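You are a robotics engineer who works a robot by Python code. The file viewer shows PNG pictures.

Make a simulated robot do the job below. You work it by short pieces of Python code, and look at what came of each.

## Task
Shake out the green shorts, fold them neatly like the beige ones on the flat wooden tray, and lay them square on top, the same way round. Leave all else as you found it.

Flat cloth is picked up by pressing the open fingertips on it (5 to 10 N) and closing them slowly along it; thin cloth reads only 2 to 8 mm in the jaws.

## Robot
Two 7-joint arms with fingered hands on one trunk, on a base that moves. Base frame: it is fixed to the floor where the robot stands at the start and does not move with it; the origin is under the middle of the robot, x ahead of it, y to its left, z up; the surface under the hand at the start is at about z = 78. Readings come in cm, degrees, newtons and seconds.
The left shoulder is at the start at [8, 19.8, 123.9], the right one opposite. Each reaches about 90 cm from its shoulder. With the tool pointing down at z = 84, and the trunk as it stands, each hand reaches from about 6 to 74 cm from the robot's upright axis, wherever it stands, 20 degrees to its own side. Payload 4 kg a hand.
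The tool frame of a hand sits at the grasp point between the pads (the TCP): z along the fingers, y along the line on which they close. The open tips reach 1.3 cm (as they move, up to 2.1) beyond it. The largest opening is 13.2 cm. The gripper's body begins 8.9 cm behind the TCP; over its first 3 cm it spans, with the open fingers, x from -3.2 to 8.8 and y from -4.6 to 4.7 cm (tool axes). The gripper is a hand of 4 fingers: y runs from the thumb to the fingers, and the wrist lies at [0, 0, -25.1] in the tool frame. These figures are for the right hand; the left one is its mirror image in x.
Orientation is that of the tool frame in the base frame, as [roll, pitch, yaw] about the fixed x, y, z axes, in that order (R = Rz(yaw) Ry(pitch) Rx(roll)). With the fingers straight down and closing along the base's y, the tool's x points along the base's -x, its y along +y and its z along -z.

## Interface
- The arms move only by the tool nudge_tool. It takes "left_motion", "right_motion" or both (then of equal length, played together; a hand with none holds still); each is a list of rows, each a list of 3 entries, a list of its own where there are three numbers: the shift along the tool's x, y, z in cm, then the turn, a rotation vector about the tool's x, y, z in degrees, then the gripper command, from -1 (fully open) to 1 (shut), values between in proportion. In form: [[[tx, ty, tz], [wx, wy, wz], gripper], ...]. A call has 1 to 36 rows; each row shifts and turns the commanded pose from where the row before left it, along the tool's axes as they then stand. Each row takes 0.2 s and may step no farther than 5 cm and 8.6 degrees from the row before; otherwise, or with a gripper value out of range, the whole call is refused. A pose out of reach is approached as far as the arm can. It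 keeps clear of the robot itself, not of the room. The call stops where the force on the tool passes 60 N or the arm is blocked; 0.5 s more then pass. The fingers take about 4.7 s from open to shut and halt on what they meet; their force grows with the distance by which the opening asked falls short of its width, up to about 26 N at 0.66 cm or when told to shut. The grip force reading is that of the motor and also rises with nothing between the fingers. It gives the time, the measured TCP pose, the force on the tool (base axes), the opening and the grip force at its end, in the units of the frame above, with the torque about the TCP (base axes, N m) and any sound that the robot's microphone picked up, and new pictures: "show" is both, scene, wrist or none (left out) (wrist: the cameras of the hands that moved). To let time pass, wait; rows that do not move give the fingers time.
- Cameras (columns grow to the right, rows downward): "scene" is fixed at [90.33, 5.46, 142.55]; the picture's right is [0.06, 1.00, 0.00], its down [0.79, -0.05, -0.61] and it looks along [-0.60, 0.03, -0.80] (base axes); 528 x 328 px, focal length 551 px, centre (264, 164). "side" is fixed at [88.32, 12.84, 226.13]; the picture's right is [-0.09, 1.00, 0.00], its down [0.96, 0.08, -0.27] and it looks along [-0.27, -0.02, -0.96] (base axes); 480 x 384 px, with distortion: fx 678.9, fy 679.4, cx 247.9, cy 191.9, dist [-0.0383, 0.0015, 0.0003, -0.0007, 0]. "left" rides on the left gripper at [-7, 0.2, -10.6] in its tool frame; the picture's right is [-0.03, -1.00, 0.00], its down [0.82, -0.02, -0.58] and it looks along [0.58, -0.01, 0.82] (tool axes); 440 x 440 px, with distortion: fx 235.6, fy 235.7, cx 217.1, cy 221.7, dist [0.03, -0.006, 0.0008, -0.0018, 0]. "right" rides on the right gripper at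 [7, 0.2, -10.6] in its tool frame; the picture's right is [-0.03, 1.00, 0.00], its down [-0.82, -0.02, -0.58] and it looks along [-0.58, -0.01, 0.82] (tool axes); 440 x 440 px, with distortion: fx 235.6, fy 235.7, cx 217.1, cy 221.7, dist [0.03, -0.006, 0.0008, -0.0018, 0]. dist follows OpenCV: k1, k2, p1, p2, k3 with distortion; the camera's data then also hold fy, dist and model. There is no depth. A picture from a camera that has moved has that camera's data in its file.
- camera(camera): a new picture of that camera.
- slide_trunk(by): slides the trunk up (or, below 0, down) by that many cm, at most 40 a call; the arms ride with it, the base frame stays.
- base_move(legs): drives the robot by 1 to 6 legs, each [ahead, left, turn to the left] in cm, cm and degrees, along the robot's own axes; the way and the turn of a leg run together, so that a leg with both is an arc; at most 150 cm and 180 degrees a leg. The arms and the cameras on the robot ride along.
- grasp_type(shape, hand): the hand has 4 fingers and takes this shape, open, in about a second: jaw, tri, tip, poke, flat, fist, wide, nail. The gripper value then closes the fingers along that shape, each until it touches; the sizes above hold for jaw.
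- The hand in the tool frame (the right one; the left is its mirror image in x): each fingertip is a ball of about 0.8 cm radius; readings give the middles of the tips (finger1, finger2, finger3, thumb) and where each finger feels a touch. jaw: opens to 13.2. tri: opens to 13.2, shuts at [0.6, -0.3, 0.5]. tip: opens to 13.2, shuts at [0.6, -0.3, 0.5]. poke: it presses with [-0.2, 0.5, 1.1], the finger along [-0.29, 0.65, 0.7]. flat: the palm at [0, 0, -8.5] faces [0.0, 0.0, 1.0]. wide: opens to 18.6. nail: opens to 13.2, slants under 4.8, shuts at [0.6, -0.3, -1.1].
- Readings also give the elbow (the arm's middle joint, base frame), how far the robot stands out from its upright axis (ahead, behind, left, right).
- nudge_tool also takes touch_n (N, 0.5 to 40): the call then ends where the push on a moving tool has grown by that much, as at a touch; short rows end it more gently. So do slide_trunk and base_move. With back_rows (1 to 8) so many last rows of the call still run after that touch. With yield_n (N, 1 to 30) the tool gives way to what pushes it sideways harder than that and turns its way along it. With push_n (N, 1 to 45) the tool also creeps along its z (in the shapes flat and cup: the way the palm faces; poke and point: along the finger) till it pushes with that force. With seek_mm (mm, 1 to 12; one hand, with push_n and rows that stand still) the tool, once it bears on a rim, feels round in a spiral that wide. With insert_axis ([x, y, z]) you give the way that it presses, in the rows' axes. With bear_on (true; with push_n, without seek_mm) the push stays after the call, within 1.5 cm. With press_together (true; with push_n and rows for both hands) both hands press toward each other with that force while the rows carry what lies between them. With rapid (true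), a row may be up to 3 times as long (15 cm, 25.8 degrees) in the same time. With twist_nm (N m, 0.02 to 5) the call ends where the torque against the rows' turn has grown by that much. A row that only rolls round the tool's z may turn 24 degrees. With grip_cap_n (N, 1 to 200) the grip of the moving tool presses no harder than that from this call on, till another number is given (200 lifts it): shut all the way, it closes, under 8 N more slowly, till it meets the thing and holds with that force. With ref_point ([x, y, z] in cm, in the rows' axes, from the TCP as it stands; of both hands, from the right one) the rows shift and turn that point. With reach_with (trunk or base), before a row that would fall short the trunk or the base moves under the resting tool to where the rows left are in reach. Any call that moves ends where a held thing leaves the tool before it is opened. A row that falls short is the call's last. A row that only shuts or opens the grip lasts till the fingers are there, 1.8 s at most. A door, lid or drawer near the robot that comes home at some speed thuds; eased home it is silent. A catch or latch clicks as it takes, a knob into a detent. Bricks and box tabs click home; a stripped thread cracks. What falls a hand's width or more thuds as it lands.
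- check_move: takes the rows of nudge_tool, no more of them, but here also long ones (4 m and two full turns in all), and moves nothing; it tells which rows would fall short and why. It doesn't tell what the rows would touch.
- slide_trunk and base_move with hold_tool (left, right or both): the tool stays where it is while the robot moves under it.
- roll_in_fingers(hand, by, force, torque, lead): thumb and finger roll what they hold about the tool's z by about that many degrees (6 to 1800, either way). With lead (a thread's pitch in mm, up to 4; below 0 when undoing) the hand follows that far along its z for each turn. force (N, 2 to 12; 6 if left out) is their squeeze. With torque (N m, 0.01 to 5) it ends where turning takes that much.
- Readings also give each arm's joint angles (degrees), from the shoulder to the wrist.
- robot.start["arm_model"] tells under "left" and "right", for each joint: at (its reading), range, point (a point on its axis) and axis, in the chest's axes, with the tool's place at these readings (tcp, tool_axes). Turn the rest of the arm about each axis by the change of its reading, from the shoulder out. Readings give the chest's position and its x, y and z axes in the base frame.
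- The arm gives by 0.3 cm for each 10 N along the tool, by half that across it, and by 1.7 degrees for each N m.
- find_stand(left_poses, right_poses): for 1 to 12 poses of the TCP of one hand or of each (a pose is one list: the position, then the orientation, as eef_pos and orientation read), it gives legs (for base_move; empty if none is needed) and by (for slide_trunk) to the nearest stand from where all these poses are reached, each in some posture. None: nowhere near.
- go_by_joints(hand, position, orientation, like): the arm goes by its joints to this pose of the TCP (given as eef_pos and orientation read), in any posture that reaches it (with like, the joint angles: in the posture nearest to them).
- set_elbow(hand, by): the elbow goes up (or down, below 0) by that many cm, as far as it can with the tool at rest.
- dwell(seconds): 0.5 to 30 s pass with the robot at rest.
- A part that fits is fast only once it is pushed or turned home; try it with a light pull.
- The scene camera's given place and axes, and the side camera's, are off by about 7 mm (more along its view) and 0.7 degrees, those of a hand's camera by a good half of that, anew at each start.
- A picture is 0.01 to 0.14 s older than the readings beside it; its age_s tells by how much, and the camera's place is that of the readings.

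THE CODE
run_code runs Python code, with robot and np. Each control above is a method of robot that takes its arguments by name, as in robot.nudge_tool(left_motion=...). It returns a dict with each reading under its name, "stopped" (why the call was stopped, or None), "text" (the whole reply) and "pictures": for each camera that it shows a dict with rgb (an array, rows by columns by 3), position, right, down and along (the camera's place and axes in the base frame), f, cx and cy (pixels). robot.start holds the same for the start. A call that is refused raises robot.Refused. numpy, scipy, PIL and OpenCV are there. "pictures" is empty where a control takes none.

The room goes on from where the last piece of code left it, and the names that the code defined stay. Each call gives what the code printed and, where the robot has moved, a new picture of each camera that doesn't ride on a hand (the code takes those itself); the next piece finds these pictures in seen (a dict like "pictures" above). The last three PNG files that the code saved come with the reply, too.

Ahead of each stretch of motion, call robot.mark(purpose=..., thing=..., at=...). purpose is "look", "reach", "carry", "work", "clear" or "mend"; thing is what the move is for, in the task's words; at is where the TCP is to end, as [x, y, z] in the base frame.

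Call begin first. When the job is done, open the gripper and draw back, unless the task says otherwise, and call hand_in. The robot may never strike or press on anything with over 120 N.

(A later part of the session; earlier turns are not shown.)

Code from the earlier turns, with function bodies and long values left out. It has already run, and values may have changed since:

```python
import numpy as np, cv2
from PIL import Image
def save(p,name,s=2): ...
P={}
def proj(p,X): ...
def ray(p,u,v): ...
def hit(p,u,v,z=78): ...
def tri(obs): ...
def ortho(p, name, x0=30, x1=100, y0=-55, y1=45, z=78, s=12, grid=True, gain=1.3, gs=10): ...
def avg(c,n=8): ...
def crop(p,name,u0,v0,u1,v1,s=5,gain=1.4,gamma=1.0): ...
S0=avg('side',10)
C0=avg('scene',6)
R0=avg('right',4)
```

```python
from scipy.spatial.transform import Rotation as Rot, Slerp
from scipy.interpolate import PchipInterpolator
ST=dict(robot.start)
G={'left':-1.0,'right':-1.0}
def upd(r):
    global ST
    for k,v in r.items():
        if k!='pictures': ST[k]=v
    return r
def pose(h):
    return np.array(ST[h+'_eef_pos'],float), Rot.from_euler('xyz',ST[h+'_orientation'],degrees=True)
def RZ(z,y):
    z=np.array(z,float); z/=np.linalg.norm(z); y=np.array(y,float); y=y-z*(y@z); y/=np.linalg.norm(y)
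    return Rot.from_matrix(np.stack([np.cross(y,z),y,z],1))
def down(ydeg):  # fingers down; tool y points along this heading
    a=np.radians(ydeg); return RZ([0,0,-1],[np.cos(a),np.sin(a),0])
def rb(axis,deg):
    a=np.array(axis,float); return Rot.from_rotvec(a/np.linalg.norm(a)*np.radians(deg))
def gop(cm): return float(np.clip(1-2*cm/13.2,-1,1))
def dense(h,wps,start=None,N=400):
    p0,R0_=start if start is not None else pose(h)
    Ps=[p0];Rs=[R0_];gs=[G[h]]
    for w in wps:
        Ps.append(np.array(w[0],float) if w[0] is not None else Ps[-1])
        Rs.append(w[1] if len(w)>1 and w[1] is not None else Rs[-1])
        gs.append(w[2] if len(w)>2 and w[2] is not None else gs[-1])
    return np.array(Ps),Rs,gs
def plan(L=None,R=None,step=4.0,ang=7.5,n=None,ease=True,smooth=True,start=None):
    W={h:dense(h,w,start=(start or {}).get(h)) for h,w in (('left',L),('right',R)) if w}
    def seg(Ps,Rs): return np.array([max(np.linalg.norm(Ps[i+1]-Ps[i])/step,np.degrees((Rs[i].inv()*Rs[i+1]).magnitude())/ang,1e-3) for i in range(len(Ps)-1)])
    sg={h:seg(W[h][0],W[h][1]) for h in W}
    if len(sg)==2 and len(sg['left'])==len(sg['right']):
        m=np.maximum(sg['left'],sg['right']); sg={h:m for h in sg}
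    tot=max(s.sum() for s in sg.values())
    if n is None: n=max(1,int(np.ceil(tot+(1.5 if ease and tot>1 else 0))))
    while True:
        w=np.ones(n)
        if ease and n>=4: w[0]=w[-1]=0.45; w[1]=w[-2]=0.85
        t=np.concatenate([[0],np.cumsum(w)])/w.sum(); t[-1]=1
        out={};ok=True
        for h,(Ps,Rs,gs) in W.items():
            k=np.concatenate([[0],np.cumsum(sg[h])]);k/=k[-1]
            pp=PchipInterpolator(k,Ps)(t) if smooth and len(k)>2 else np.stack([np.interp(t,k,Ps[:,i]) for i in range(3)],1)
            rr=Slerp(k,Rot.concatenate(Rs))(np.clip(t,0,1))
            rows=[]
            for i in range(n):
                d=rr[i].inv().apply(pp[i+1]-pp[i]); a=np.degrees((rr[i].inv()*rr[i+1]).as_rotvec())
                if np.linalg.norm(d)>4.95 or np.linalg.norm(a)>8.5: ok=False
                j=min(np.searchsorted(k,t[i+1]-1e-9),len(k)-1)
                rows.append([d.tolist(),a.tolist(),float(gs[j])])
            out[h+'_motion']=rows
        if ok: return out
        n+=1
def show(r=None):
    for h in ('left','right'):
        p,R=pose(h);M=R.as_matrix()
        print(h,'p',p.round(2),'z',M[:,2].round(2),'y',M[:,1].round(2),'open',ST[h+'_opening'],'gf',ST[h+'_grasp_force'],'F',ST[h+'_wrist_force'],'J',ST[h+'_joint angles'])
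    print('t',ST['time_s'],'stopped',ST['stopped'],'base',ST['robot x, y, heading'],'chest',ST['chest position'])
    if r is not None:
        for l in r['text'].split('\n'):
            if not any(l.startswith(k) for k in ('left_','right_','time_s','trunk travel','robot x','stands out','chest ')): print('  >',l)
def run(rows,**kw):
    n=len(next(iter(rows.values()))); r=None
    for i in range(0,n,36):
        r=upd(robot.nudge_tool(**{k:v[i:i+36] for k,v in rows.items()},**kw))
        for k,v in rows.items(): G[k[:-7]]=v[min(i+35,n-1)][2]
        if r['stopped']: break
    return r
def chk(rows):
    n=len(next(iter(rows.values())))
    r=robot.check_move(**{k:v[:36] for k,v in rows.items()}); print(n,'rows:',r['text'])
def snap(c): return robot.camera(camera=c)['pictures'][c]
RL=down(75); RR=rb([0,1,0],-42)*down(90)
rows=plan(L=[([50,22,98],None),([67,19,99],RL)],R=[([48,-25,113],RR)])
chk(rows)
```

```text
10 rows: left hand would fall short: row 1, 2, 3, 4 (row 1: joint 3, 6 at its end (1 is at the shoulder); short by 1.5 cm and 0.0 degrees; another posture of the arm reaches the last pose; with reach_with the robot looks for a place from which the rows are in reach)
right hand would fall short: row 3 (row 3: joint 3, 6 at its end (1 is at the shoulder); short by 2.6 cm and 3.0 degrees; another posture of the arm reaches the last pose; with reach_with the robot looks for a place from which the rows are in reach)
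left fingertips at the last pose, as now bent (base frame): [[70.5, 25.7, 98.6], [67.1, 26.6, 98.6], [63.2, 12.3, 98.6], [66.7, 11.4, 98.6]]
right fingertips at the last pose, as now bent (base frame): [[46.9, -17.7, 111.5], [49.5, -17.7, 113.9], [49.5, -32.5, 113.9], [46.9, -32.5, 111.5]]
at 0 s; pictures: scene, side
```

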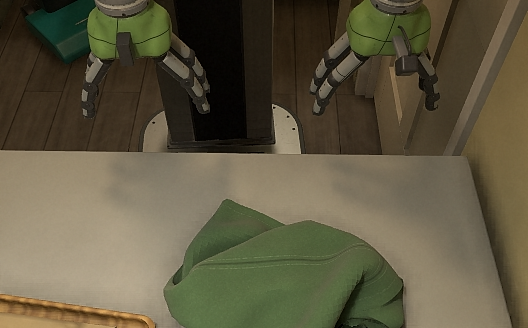

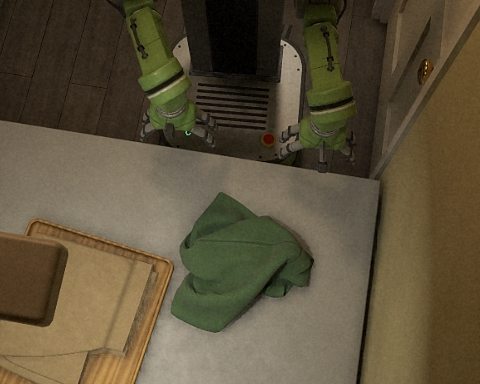

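```python
from scipy.optimize import least_squares
AM=robot.start['arm_model']
def rotm(a,t):
    K=np.array([[0,-a[2],a[1]],[a[2],0,-a[0]],[-a[1],a[0],0]]); return np.eye(3)+np.sin(t)*K+(1-np.cos(t))*K@K
def fk(h,q,pts=False):
    m=AM[h]; Rm=np.eye(3); t=np.zeros(3); J=[]
    for i in range(7):
        a=np.array(m['axis'][i]);a=a/np.linalg.norm(a);p=np.array(m['point'][i])
        J.append(Rm@p+t)
        Ri=rotm(a,np.radians(q[i]-m['at'][i])); t=t+Rm@(p-Ri@p); Rm=Rm@Ri
    T=np.array(m['tool_axes']).T
    return (Rm@np.array(m['tcp'])+t, Rm@T, np.array(J)) if pts else (Rm@np.array(m['tcp'])+t, Rm@T)
def ik(h,p,R,chest=None,head=None,q0=None):
    chest=np.array(ST['chest position'] if chest is None else chest,float)
    head=ST['robot x, y, heading'][2] if head is None else head
    C=rotm([0,0,1],np.radians(head)); pc=C.T@(np.array(p,float)-chest); Rc=C.T@R.as_matrix()
    q0=np.array(ST[h+'_joint angles'] if q0 is None else q0,float); rg=np.array(AM[h]['range'])
    q0=np.clip(q0,rg[:,0]+.01,rg[:,1]-.01)
    def f(q):
        a,b=fk(h,q); return np.concatenate([a-pc,np.degrees(Rot.from_matrix(b@Rc.T).as_rotvec())*0.5,0.002*(q-q0)])
    s=least_squares(f,q0,bounds=(rg[:,0],rg[:,1]),max_nfev=60)
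    e=f(s.x); return s.x,np.linalg.norm(e[:3]),np.linalg.norm(e[3:6])*2
# reach map (left hand, in the shoulder's plane), relative to the chest
for pitch in (0,30,60,90):
    print('pitch',pitch)
    for dz in (-65,-55,-45,-35,-25,-15,-5,5):
        s='';q=None
        for x in range(25,90,5):
            q,e,ea=ik('left',[x,20,dz],rb([0,1,0],-pitch)*down(-90),chest=[0,0,0],head=0,q0=[0,-30,80,60,60,-140,-20] if q is None else q)
            s+=' o ' if e<0.3 and ea<1 else ' . '
        print('%4d'%dz,s)
print('    ',''.join('%3d'%x for x in range(25,90,5)))
```

```text
pitch 0
 -65  o  o  o  o  o  o  o  .  .  .  .  .  . 
 -55  o  o  o  o  o  o  o  o  o  .  .  .  . 
 -45  o  o  o  o  o  o  o  o  o  .  .  .  . 
 -35  .  .  o  o  o  o  o  o  o  o  .  .  . 
 -25  .  .  .  .  .  .  o  o  o  o  .  .  . 
 -15  .  .  .  .  .  .  .  .  o  o  .  .  . 
  -5  .  .  .  .  .  .  .  .  .  .  .  .  . 
   5  .  .  .  .  .  .  .  .  o  .  .  .  . 
pitch 30
 -65  o  o  o  o  o  o  o  o  o  .  .  .  . 
 -55  o  o  o  o  o  o  o  o  o  o  o  .  . 
 -45  o  o  o  o  o  o  o  o  o  o  o  o  . 
 -35  .  o  o  o  o  o  o  o  o  o  o  o  . 
 -25  .  o  o  o  o  o  o  o  o  o  o  o  o 
 -15  .  .  .  .  .  o  o  o  o  o  o  o  o 
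  -5  .  .  .  .  .  .  .  o  o  o  o  o  . 
   5  .  .  .  .  .  .  .  o  o  o  o  .  . 
pitch 60
 -65  o  o  o  o  o  o  o  o  o  .  .  .  . 
 -55  o  o  o  o  o  o  o  o  o  o  o  .  . 
 -45  o  o  o  o  o  o  o  o  o  o  o  o  o 
 -35  .  .  o  o  o  o  o  o  o  o  o  o  o 
 -25  .  .  .  o  o  o  o  o  o  o  o  o  o 
 -15  .  .  .  o  o  o  o  o  o  o  o  o  o 
  -5  .  .  o  o  o  o  o  o  o  o  o  o  o 
   5  .  .  .  .  .  o  o  o  o  o  o  o  o 
pitch 90
 -65  .  o  o  .  .  .  .  .  .  .  .  .  . 
 -55  o  o  o  o  o  o  o  o  o  .  .  .  . 
 -45  o  o  o  o  o  o  o  o  o  o  o  o  . 
 -35  o  o  o  o  o  o  o  o  o  o  o  o  o 
 -25  .  .  o  o  o  o  o  o  o  o  o  o  o 
 -15  .  .  .  .  o  o  o  o  o  o  o  o  o 
  -5  .  .  .  .  .  .  .  .  .  .  .  .  . 
   5  .  .  .  o  o  o  o  o  o  o  o  o  o 
      25 30 35 40 45 50 55 60 65 70 75 80 85
at 0 s; pictures: none, as the robot has not moved
```

```python
robot.mark(purpose='reach',thing='green shorts',at=[66,19,100])
r=upd(robot.slide_trunk(by=10)); show(r)
RL=rb([0,1,0],-5)*down(75); RR=rb([0,1,0],-42)*down(90)
rows=plan(L=[([66,19,100],RL)],R=[([48,-25,114],RR)])
chk(rows)
```

```text
left p [39.63 23.32 99.98] z [-0.  0. -1.] y [-0.  1.  0.] open 13.2 gf 0.0 F [1.2, -2.6, -0.1] J [6.3, -46.1, 96.1, 68.1, 74.3, -164.1, 158.1]
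right p [38.32 -6.38 99.96] z [-0.01 -0.   -1.  ] y [-0.  1.  0.] open 13.2 gf 0.0 F [2.4, 0.2, -2.8] J [-23.7, -41.7, 95.2, 64.6, 105.4, 164.4, 39.0]
t 1.7 stopped None base [-0.11, 0.26, 0.1] chest [0.18, 0.04, 133.64]
9 rows: every row is in reach
left fingertips at the last pose, as now bent (base frame): [[69.5, 25.7, 100.0], [66.1, 26.6, 99.7], [62.3, 12.3, 99.3], [65.7, 11.4, 99.6]]
right fingertips at the last pose, as now bent (base frame): [[46.8, -17.6, 112.5], [49.5, -17.6, 114.9], [49.5, -32.4, 114.9], [46.8, -32.4, 112.5]]
at 2 s; pictures: scene, side
```

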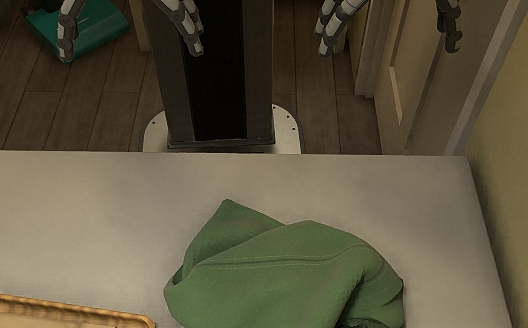

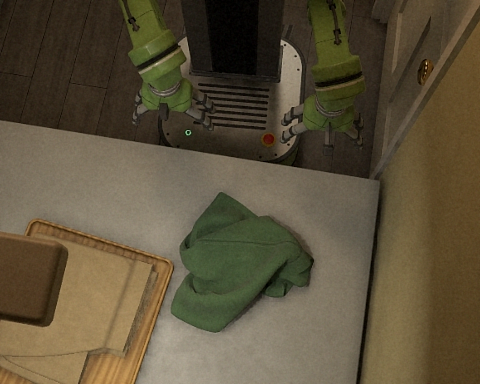

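```python
r=run(rows); show(r)
L1=avg('left',4); R1=avg('right',4)
crop(L1,'a.png',0,0,440,440,2.5,1.5,0.9); crop(R1,'b.png',0,0,440,440,2.5,1.3,0.8)
```

```text
left p [ 65.89  19.02 100.07] z [ 0.09  0.   -1.  ] y [0.25 0.97 0.02] open 13.2 gf 0.1 F [1.2, -2.0, -1.0] J [-0.8, 28.6, 50.5, 29.0, 46.2, -129.0, 122.2]
right p [ 47.93 -25.04 114.04] z [ 0.67 -0.   -0.74] y [-0.  1. -0.] open 13.2 gf 0.0 F [3.2, 1.4, -0.4] J [13.0, -36.0, 75.4, 107.2, 140.2, 132.5, 33.8]
t 4.7 stopped None base [-0.11, 0.26, 0.1] chest [0.3, -0.01, 133.56]
  > left joints allow a turn about the tool's z of: [310.0, -60.0]
  > right joints allow a turn about the tool's z of: [160.0, -50.0]
at 5 s; pictures: scene, side, a.png, b.png
```

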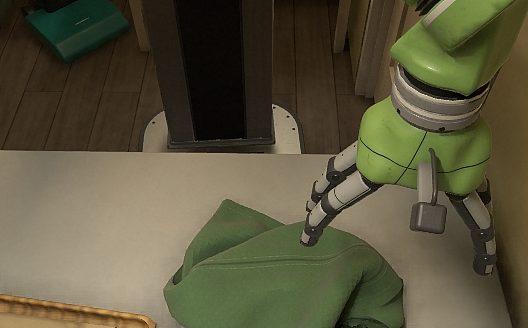

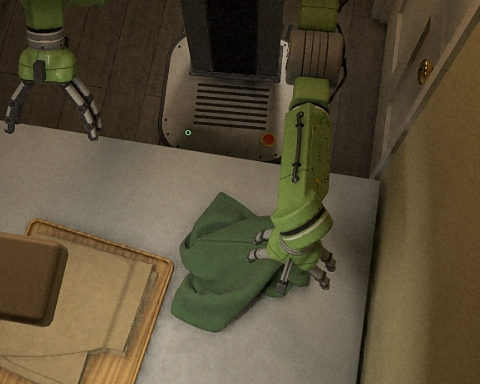

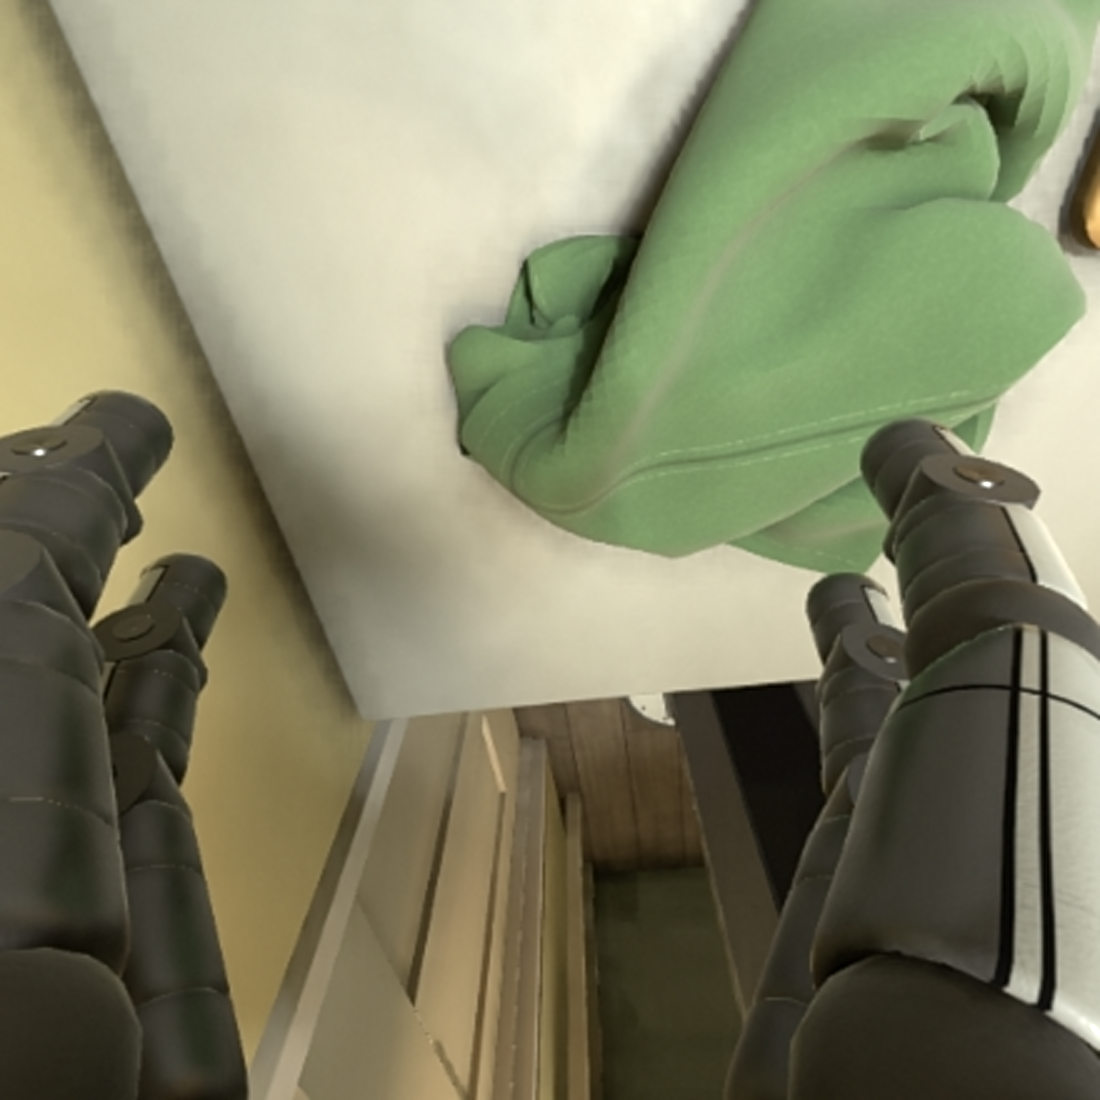

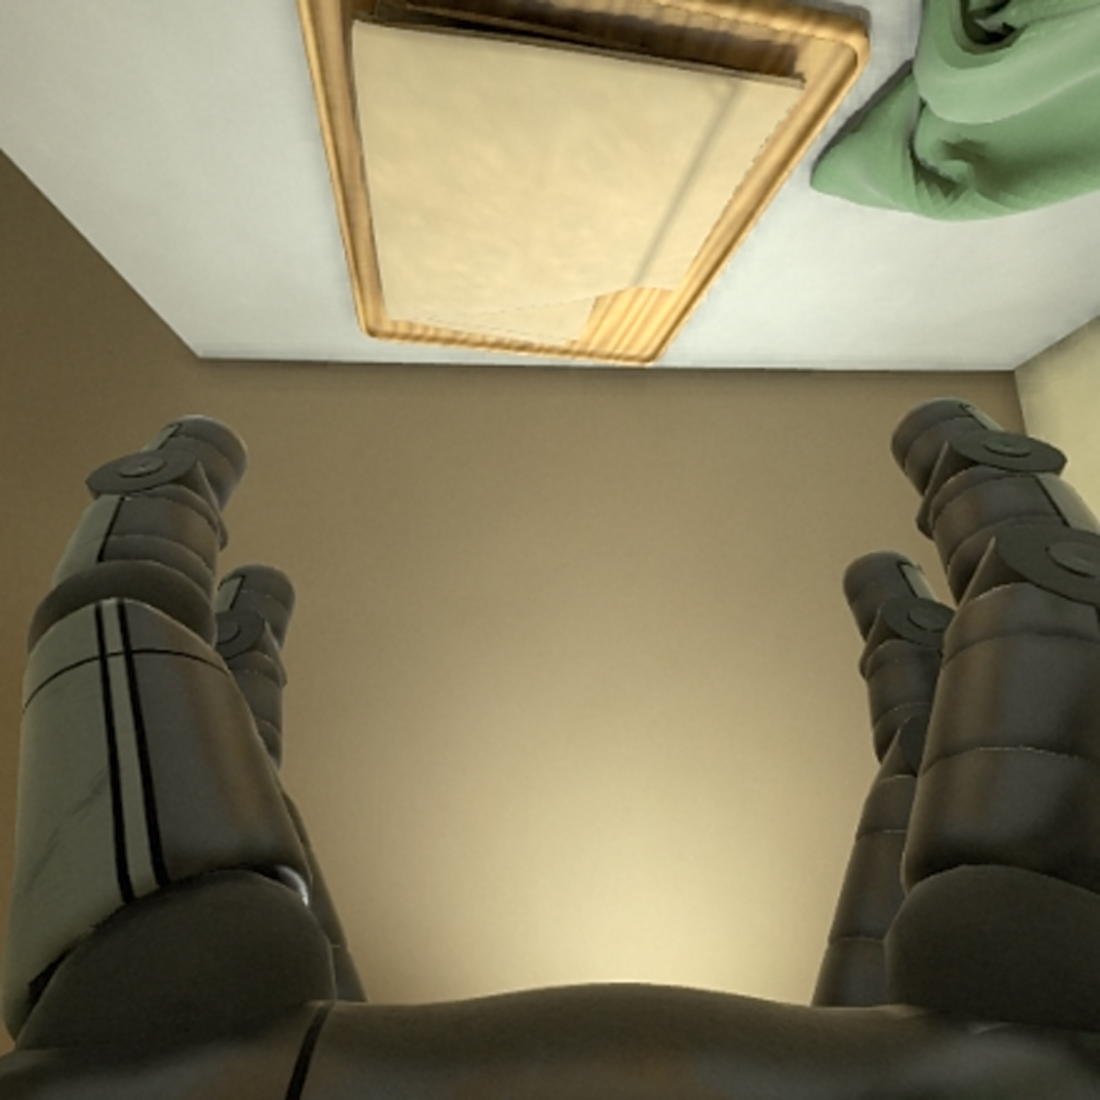

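```python
crop(R1,'a.png',115,0,355,155,5.5,1.1,1.1)
crop(L1,'b.png',170,80,290,225,8,1.9,1.0)
print('table far corners',hit(R1,199/2.5,356/2.5),hit(R1,1014/2.5,370/2.5))
sp=lambda u,v:(S0,u/6-.4,205+v/6-.4)
rp=lambda u,v:(R1,u/2.5-.3,v/2.5-.3)
print('waist near',tri([sp(920,355),rp(804,85)]))
print('waist far',tri([sp(737,877),rp(672,290)]))
print('fold near',tri([sp(215,170),rp(353,24)]))
print('hem/side cross',tri([sp(527,880),rp(598,298)]))
print('tray near left',tri([sp(1025,340),rp(862,42)]))
for z in (80,82): 
    print(z,[hit(*rp(u,v),z).round(1) for u,v in [(353,24),(804,85),(672,290),(385,318),(580,342),(370,335),(650,362)]])
a=ortho(R1,None,x0=52,x1=102,y0=-52,y1=-2,z=81.5,s=14,gain=1.1,gs=5); b=ortho(S0,None,x0=52,x1=102,y0=-52,y1=-2,z=81.5,s=14,gain=1.4,gs=5)
Image.fromarray(np.hstack([a,b])).save('c.png')
```

```text
table far corners [ 99.11057667 -66.42909125  78.        ] [106.74886426  35.28859968  78.        ]
waist near (array([65.21908515, -9.3653403 , 81.73613196]), [0.30849700587927276, 0.30849700587925893])
waist far (array([ 83.98928613, -13.54886994,  81.5096348 ]), [0.21086865020213227, 0.21086865020213502])
fold near (array([ 60.95003577, -35.53336258,  81.96177068]), [0.40616385615246076, 0.40616385615245726])
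hem/side cross (array([ 84.71895186, -20.55066723,  81.69111865]), [0.42452091034726497, 0.42452091034727374])
tray near left (array([64.1423083 , -6.05585485, 79.99936567]), [0.14221441561418524, 0.1422144156141831])
80 [array([ 62.2, -35.7,  80. ]), array([66.5, -8.3, 80. ]), array([ 85.9, -12.9,  80. ]), array([ 89.3, -41.6,  80. ]), array([ 94.3, -21.4,  80. ]), array([ 92.2, -44. ,  80. ]), array([ 98.7, -13. ,  80. ])]
82 [array([ 60.8, -35.1,  82. ]), array([64.8, -9.2, 82. ]), array([ 83.2, -13.5,  82. ]), array([ 86.4, -40.7,  82. ]), array([ 91.1, -21.6,  82. ]), array([ 89.1, -43. ,  82. ]), array([ 95.3, -13.6,  82. ])]
at 5 s; pictures: a.png, b.png, c.png
```

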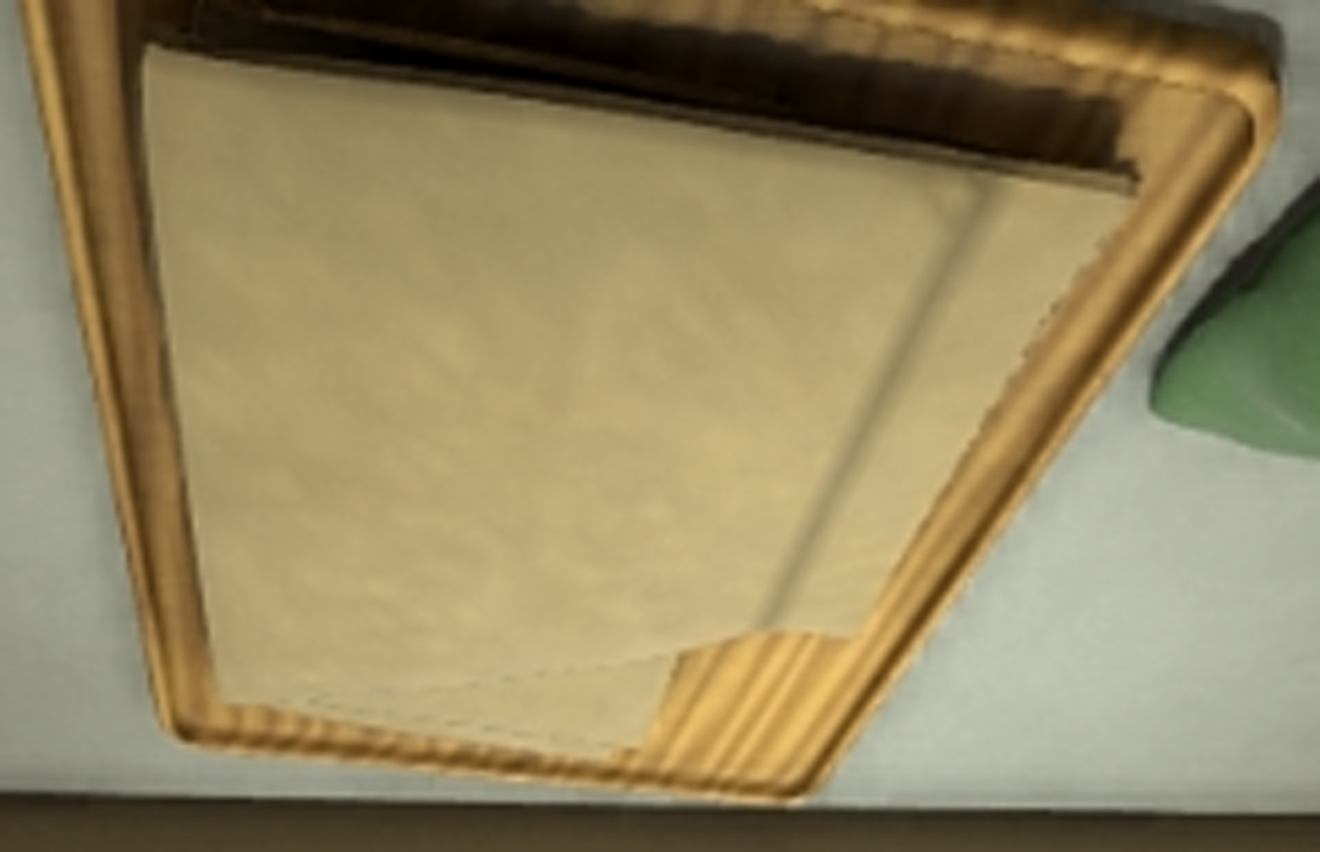

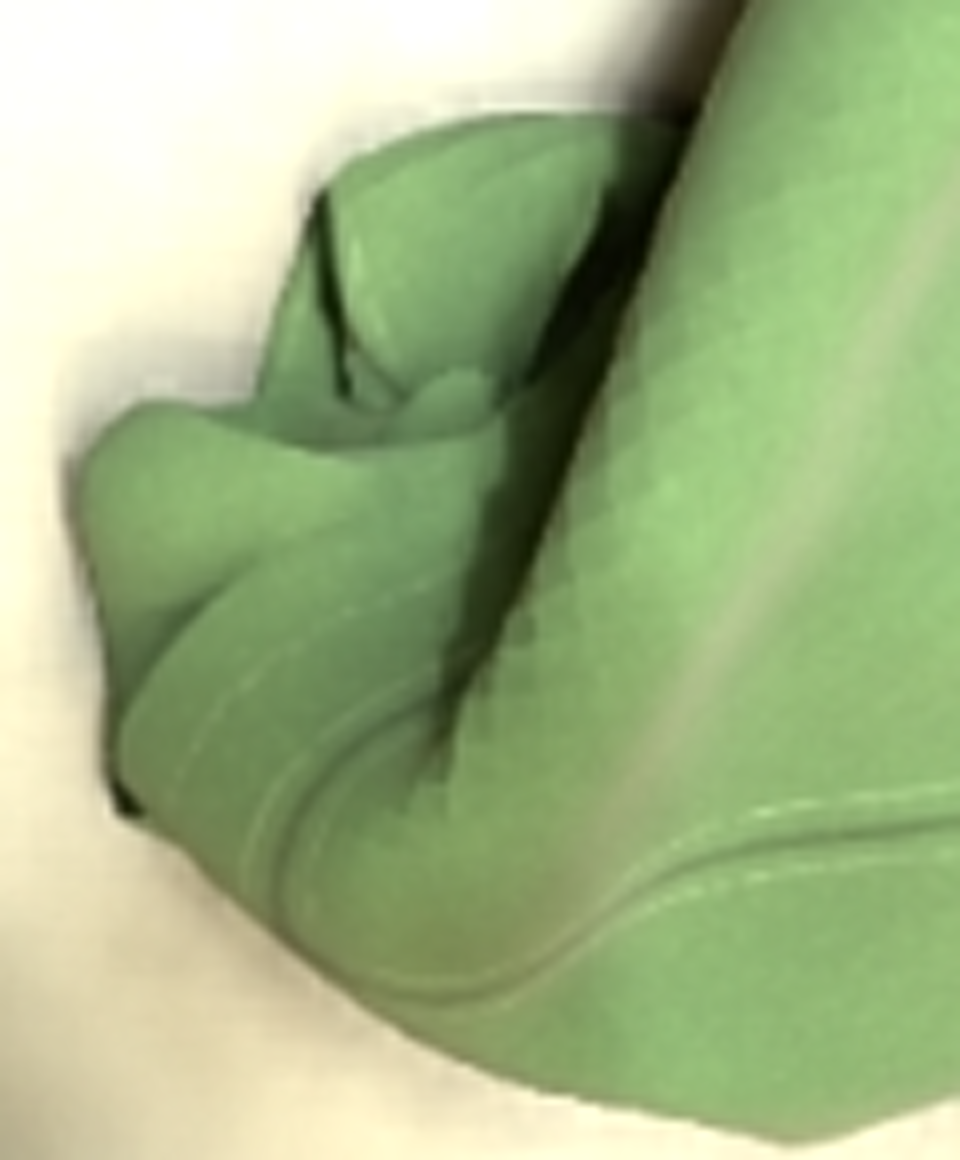

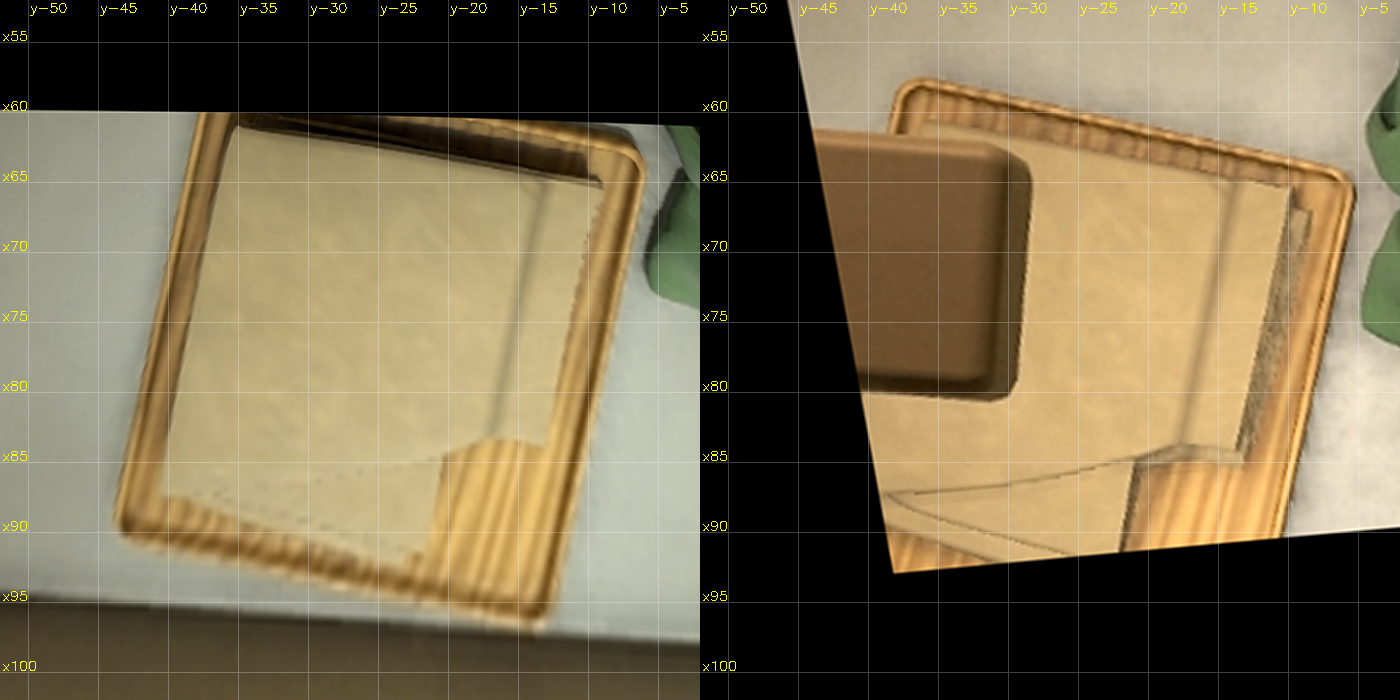

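```python
def dens(pl,k=20):
    pl=np.array(pl,float); t=np.arange(len(pl)); tt=np.linspace(0,len(pl)-1,k*len(pl))
    return np.stack([np.interp(tt,t,pl[:,i]) for i in range(2)],1)
def curve3(pa,pts,pb,poly,zr=(77,90)):
    D=dens(poly)
    for u,v in pts:
        zs=np.arange(zr[0],zr[1],0.05); o,r_=ray(pa,u,v); X=o+np.outer((zs-o[2])/r_[2],r_)
        d=np.linalg.norm(proj(pb,X)[:,None]-D[None],axis=2).min(1); i=d.argmin(); print(X[i].round(1),round(d[i],2))
lp=lambda u,v:(170+u/8-.44,80+v/8-.44)
cp=lambda u,v:(150+u/5-.4,185+v/5-.4)
print('seam')
curve3(L1,[lp(*q) for q in [(940,822),(750,845),(620,935),(440,1000),(300,935),(280,860),(340,765),(420,710)]],C0,[cp(*q) for q in [(300,396),(500,385),(700,373),(850,377),(910,362),(980,320),(1040,298),(1090,303),(1140,340),(1168,385),(1160,420),(1120,465),(1070,500)]])
print('stitch')
curve3(L1,[lp(*q) for q in [(180,790),(230,700),(320,630),(420,580)]],C0,[cp(*q) for q in [(1232,450),(1215,490),(1170,528),(1100,560),(1040,580)]])
print('edge')
curve3(L1,[lp(*q) for q in [(122,740),(160,660),(230,590)]],C0,[cp(*q) for q in [(1255,470),(1260,505),(1220,560),(1160,605)]])
```

```text
seam
[57.6 11.1 78.9] 0.2
[58.8 14.7 80.9] 0.05
[58.8 17.1 83.4] 0.32
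[56.6 20.6 79.8] 0.06
[57.2 23.3 77. ] 2.16
[58.9 23.2 77. ] 4.89
[63.6 20.5 86.5] 4.27
[63.6 19.3 85. ] 0.03
stitch
[60.6 24.7 77. ] 7.04
[64.1 22.1 84.2] 4.04
[65.1 20.4 85.3] 0.06
[64.9 19.1 82.8] 0.06
edge
[62.6 24.9 79.5] 7.92
[65.4 22.5 86.2] 4.71
[66.4 21.1 87.5] 0.06
at 5 s; pictures: none, as the robot has not moved
```

```python
r0=lambda u,v:(220+u/6-.42,205+v/6-.42)
s7=lambda u,v:(160+u/7-.43,180+v/7-.43)
seamC=[cp(*q) for q in [(300,396),(500,385),(700,373),(850,377),(910,362),(980,320),(1040,298),(1090,303),(1140,340),(1168,385),(1160,420),(1120,465),(1070,500)]]
seamS=[s7(*q) for q in [(280,427),(450,428),(600,438),(720,450),(790,452),(850,436),(890,430),(940,442),(980,475),(985,520),(950,560),(900,578)]]
print('R0 x scene'); curve3(R0,[r0(*q) for q in [(400,772),(500,750),(600,722),(700,712)]],C0,seamC)
print('R0 x side'); curve3(R0,[r0(*q) for q in [(400,772),(500,750),(600,722),(700,712)]],S0,seamS)
print('side x scene'); curve3(S0,seamS,C0,seamC)
```

```text
R0 x scene
[60.2  1.7 84.1] 0.84
[60.1  3.9 83.7] 0.82
[59.8  6.1 83.3] 0.8
[59.7  8.3 83.1] 0.1
R0 x side
[59.9  1.6 84.3] 0.35
[59.6  3.7 84. ] 0.4
[59.3  5.9 83.6] 0.34
[59.3  8.  83.4] 0.39
side x scene
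[59.7 -0.1 83.1] 6.6
[59.   5.1 81.7] 0.63
[58.9  9.7 81.5] 0.11
[58.8 13.4 80.8] 0.62
[58.8 15.6 81.3] 0.14
[58.4 17.4 82.6] 0.12
[58.2 18.6 83. ] 0.06
[58.4 20.1 82.9] 0.05
[59.1 21.5 81.7] 0.19
[60.2 21.8 80.2] 0.25
[62.4 20.6 85.1] 0.03
[62.4 19.3 81. ] 0.04
at 5 s; pictures: none, as the robot has not moved
```

```python
robot.mark(purpose='reach',thing='green shorts',at=[60.2,18.3,83.0])
RL=down(55)
rows=plan(L=[([60.6,18.4,90],RL,gop(9)),([60.2,18.3,83.0],RL,gop(9))],step=2.5)
chk(rows)
r=run(rows); show(r)
L2=avg('left',2); crop(L2,'a.png',0,0,440,440,2.5,1.5,0.9)
```

```text
9 rows: every row is in reach
left fingertips at the last pose, as now bent (base frame): [[65.9, 23.3, 82.6], [62.9, 25.3, 82.6], [54.4, 13.3, 82.6], [57.3, 11.2, 82.6]]
left p [60.1  18.28 83.04] z [-0.  0. -1.] y [0.58 0.82 0.  ] open 8.79 gf 0.1 F [1.1, 1.0, 0.6] J [-1.7, 18.4, 39.5, 32.3, 35.4, -109.9, 91.8]
right p [ 47.94 -25.05 114.03] z [ 0.67 -0.   -0.74] y [-0.  1. -0.] open 13.2 gf 0.0 F [2.9, 0.8, -1.1] J [13.0, -34.2, 73.3, 108.4, 139.2, 134.2, 32.9]
t 6.9 stopped None base [-0.11, 0.26, 0.1] chest [0.3, -0.02, 133.61]
  > left joints allow a turn about the tool's z of: [270.0, -80.0]
at 7 s; pictures: scene, side, a.png
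```

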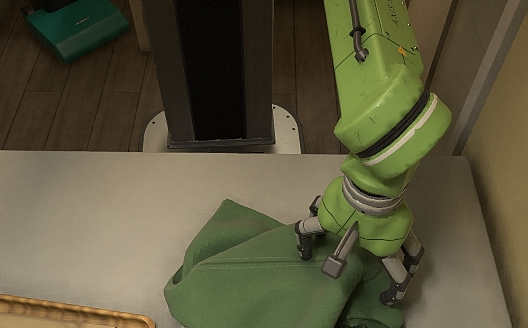

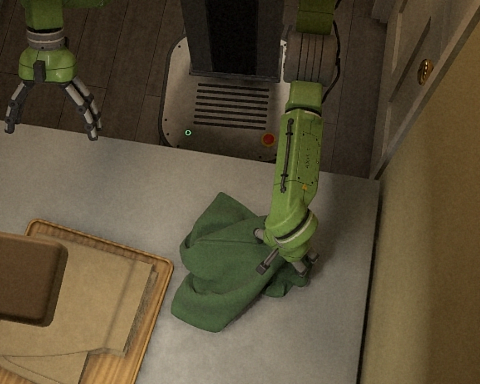

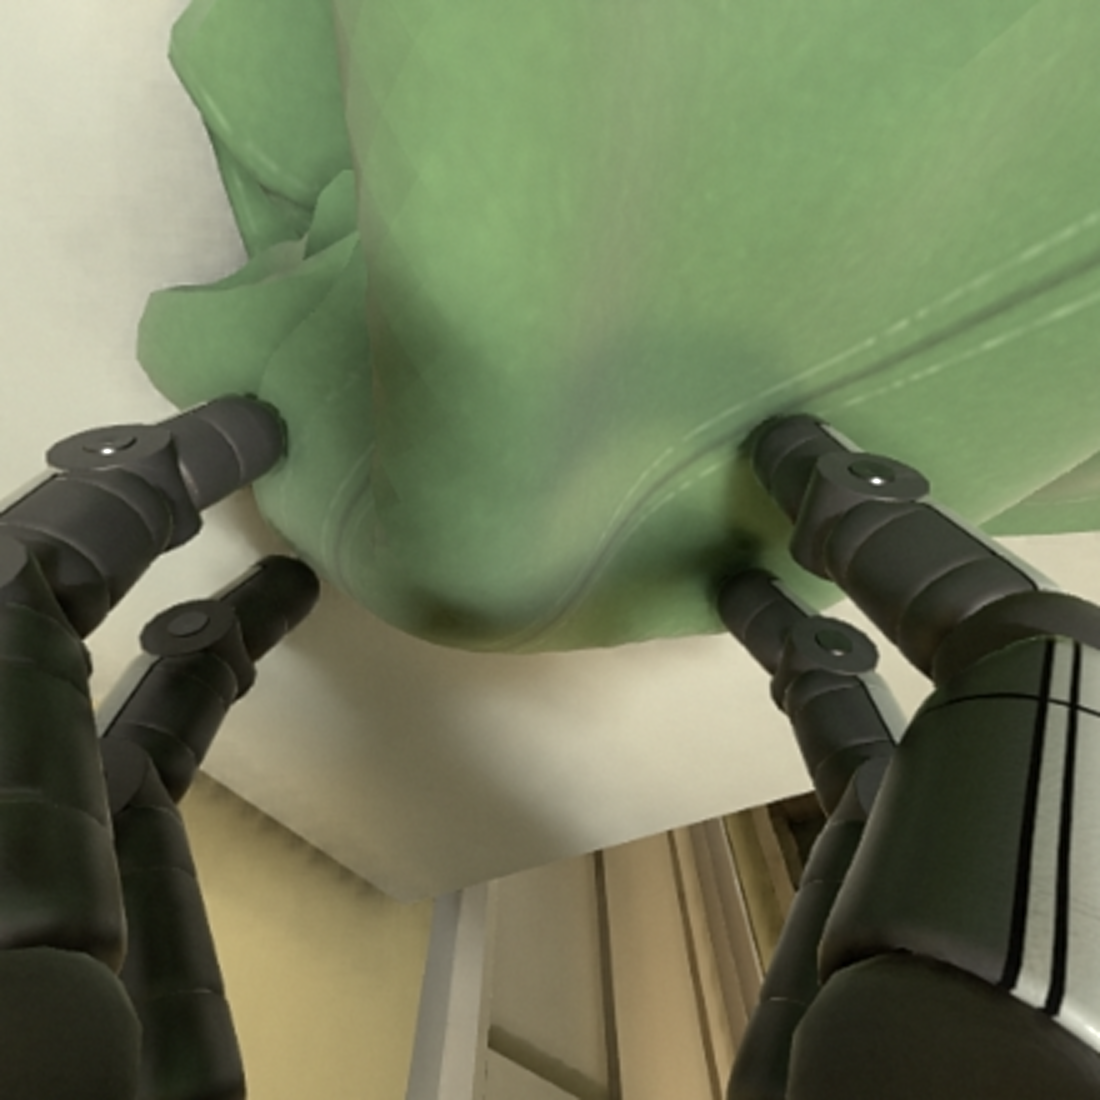

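```python
def still(n,gl=None,gr=None):
    o={}
    if gl is not None: o['left_motion']=[[[0,0,0],[0,0,0],gl] for _ in range(n)]
    if gr is not None: o['right_motion']=[[[0,0,0],[0,0,0],gr] for _ in range(n)]
    return o
rows={'left_motion':[[[-0.3,0,0.45],[0,0,0],1.0],[[-0.3,0,0.45],[0,0,0],1.0]]+still(16,gl=1.0)['left_motion']}
r=run(rows); show(r)
L2=avg('left',2); crop(L2,'a.png',0,0,440,440,2.5,1.5,0.9)
```

```text
left p [60.65 17.9  82.19] z [-0.  0. -1.] y [0.58 0.82 0.  ] open 0.0 gf 25.5 F [1.2, 0.1, 1.3] J [-2.0, 21.0, 36.5, 30.8, 34.0, -107.1, 90.9]
right p [ 47.93 -25.05 114.04] z [ 0.67 -0.   -0.74] y [-0.  1. -0.] open 13.2 gf 0.0 F [2.9, 0.9, -1.1] J [13.0, -34.2, 73.3, 108.4, 139.2, 134.2, 32.9]
t 11.0 stopped None base [-0.11, 0.26, 0.1] chest [0.27, -0.03, 133.61]
  > left joints allow a turn about the tool's z of: [260.0, -80.0]
at 11 s; pictures: scene, side, a.png
```

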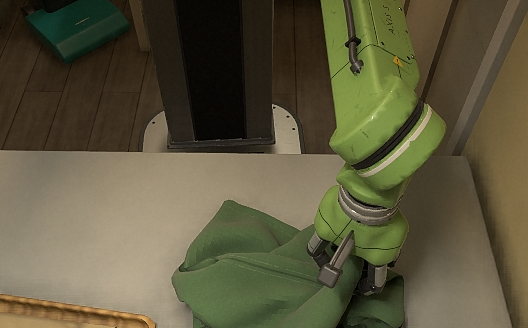

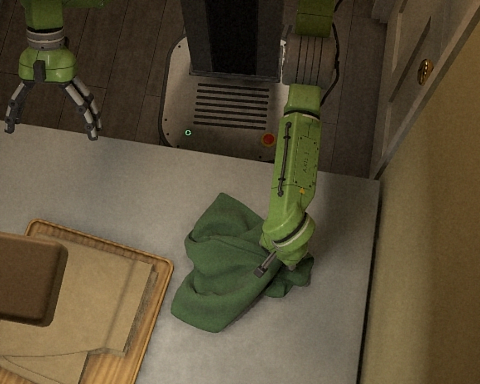

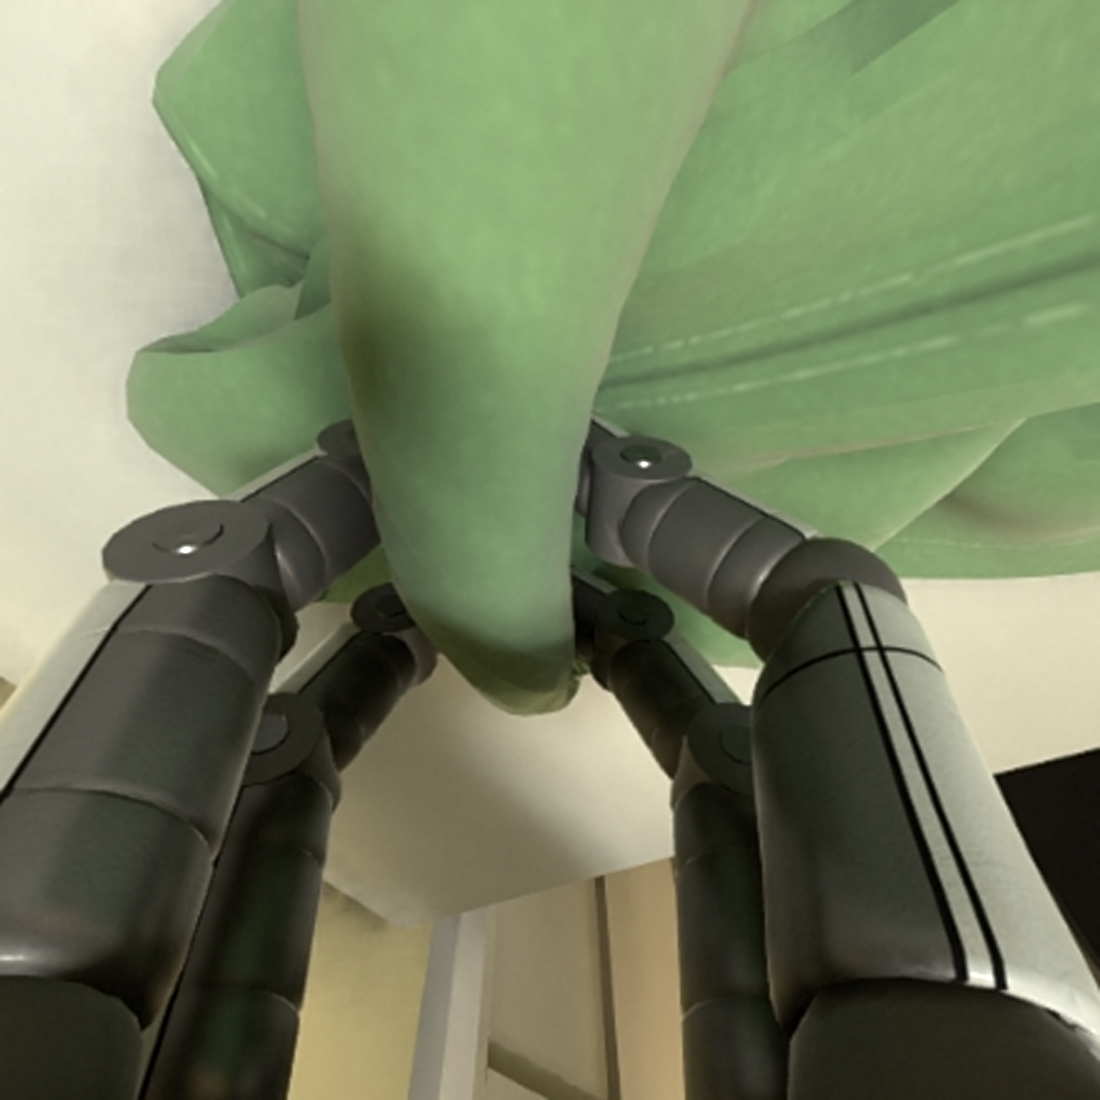

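```python
def sim(rows,start=None,q=None,chest=None,head=None,verbose=True):
    res={}
    for k,v in rows.items():
        h=k[:-7]; p,R=(start or {}).get(h) or pose(h); qq=(q or {}).get(h); worst=0; out=[]
        for row in v:
            p=p+R.apply(row[0]); R=R*Rot.from_rotvec(np.radians(row[1]))
            qq,e,ea=ik(h,p,R,q0=qq,chest=chest,head=head); out.append((round(e,1),round(ea,1)))
        bad=[(i+1,o) for i,o in enumerate(out) if o[0]>0.3 or o[1]>1]
        if verbose: print(h,'end q',qq.round(0),'bad',bad)
        res[h]=((p,R),qq)
    return res
RL=rb([0,0,1],-15)*rb([0,1,0],-60)*down(90)
rows=plan(L=[([60,16,95],rb([0,1,0],-10)*down(60)),([57,11,133],RL)],step=3.5)
sim(rows); chk(rows)
```

```text
left end q [  -6.  -13.   95.   76.   50. -122.  129.] bad []
17 rows: every row is in reach
left fingertips at the last pose, as now bent (base frame): [[58.4, 11.6, 134.3], [56.8, 12.1, 131.1], [56.3, 10.5, 131.1], [58.1, 9.9, 134.3]]
at 15 s; pictures: scene, side
```

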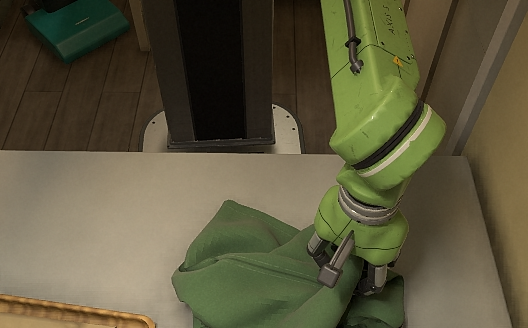

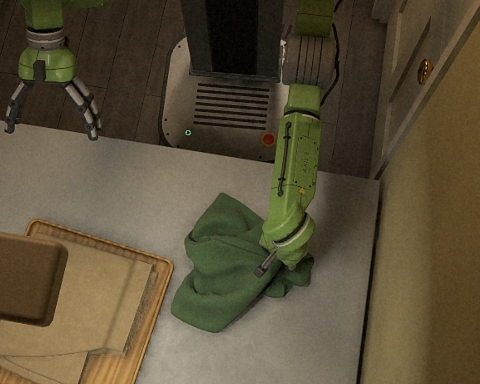

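```python
RR=rb([0,0,1],70)*rb([0,1,0],-45)*down(90)
rows=plan(L=[([60,16,95],rb([0,1,0],-10)*down(60)),([57,11,133],RL)],R=[([50,-20,111],RR)],step=3.5)
chk(rows)
robot.mark(purpose='work',thing='green shorts',at=[57,11,133])
r=run(rows); show(r)
def views(cams=('left','right'),s=2.5):
    out={}
    for c,nm in zip(cams,('a.png','b.png','c.png')):
        p=avg(c,3); out[c]=p; H,W=p['rgb'].shape[:2]; crop(p,nm,0,0,W,H,s,1.5,0.9)
    return out
V=views(('left','right','scene'))
```

```text
17 rows: every row is in reach
left fingertips at the last pose, as now bent (base frame): [[58.4, 11.6, 134.3], [56.8, 12.1, 131.1], [56.3, 10.5, 131.1], [58.1, 9.9, 134.3]]
right fingertips at the last pose, as now bent (base frame): [[42.6, -18.3, 109.4], [43.5, -15.9, 112.0], [57.4, -21.0, 112.0], [56.5, -23.4, 109.4]]
left p [ 56.9   11.16 132.93] z [ 0.84 -0.23 -0.5 ] y [ 0.26  0.97 -0.  ] open 0.0 gf 26.1 F [0.7, -4.6, -3.8] J [-5.9, -13.8, 96.1, 76.0, 50.2, -122.1, 128.7]
right p [ 49.96 -20.03 111.08] z [ 0.24  0.66 -0.71] y [-0.94  0.35  0.  ] open 13.2 gf 0.0 F [1.4, -1.9, -1.8] J [25.4, -13.7, 79.2, 61.5, 157.7, 165.2, -50.3]
t 24.1 stopped None base [-0.11, 0.26, 0.1] chest [0.29, -0.05, 133.52]
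  > left joints allow a turn about the tool's z of: [330.0, -40.0]
  > right joints allow a turn about the tool's z of: [220.0, -120.0]
at 27 s; pictures: scene, side, a.png, b.png, c.png
```

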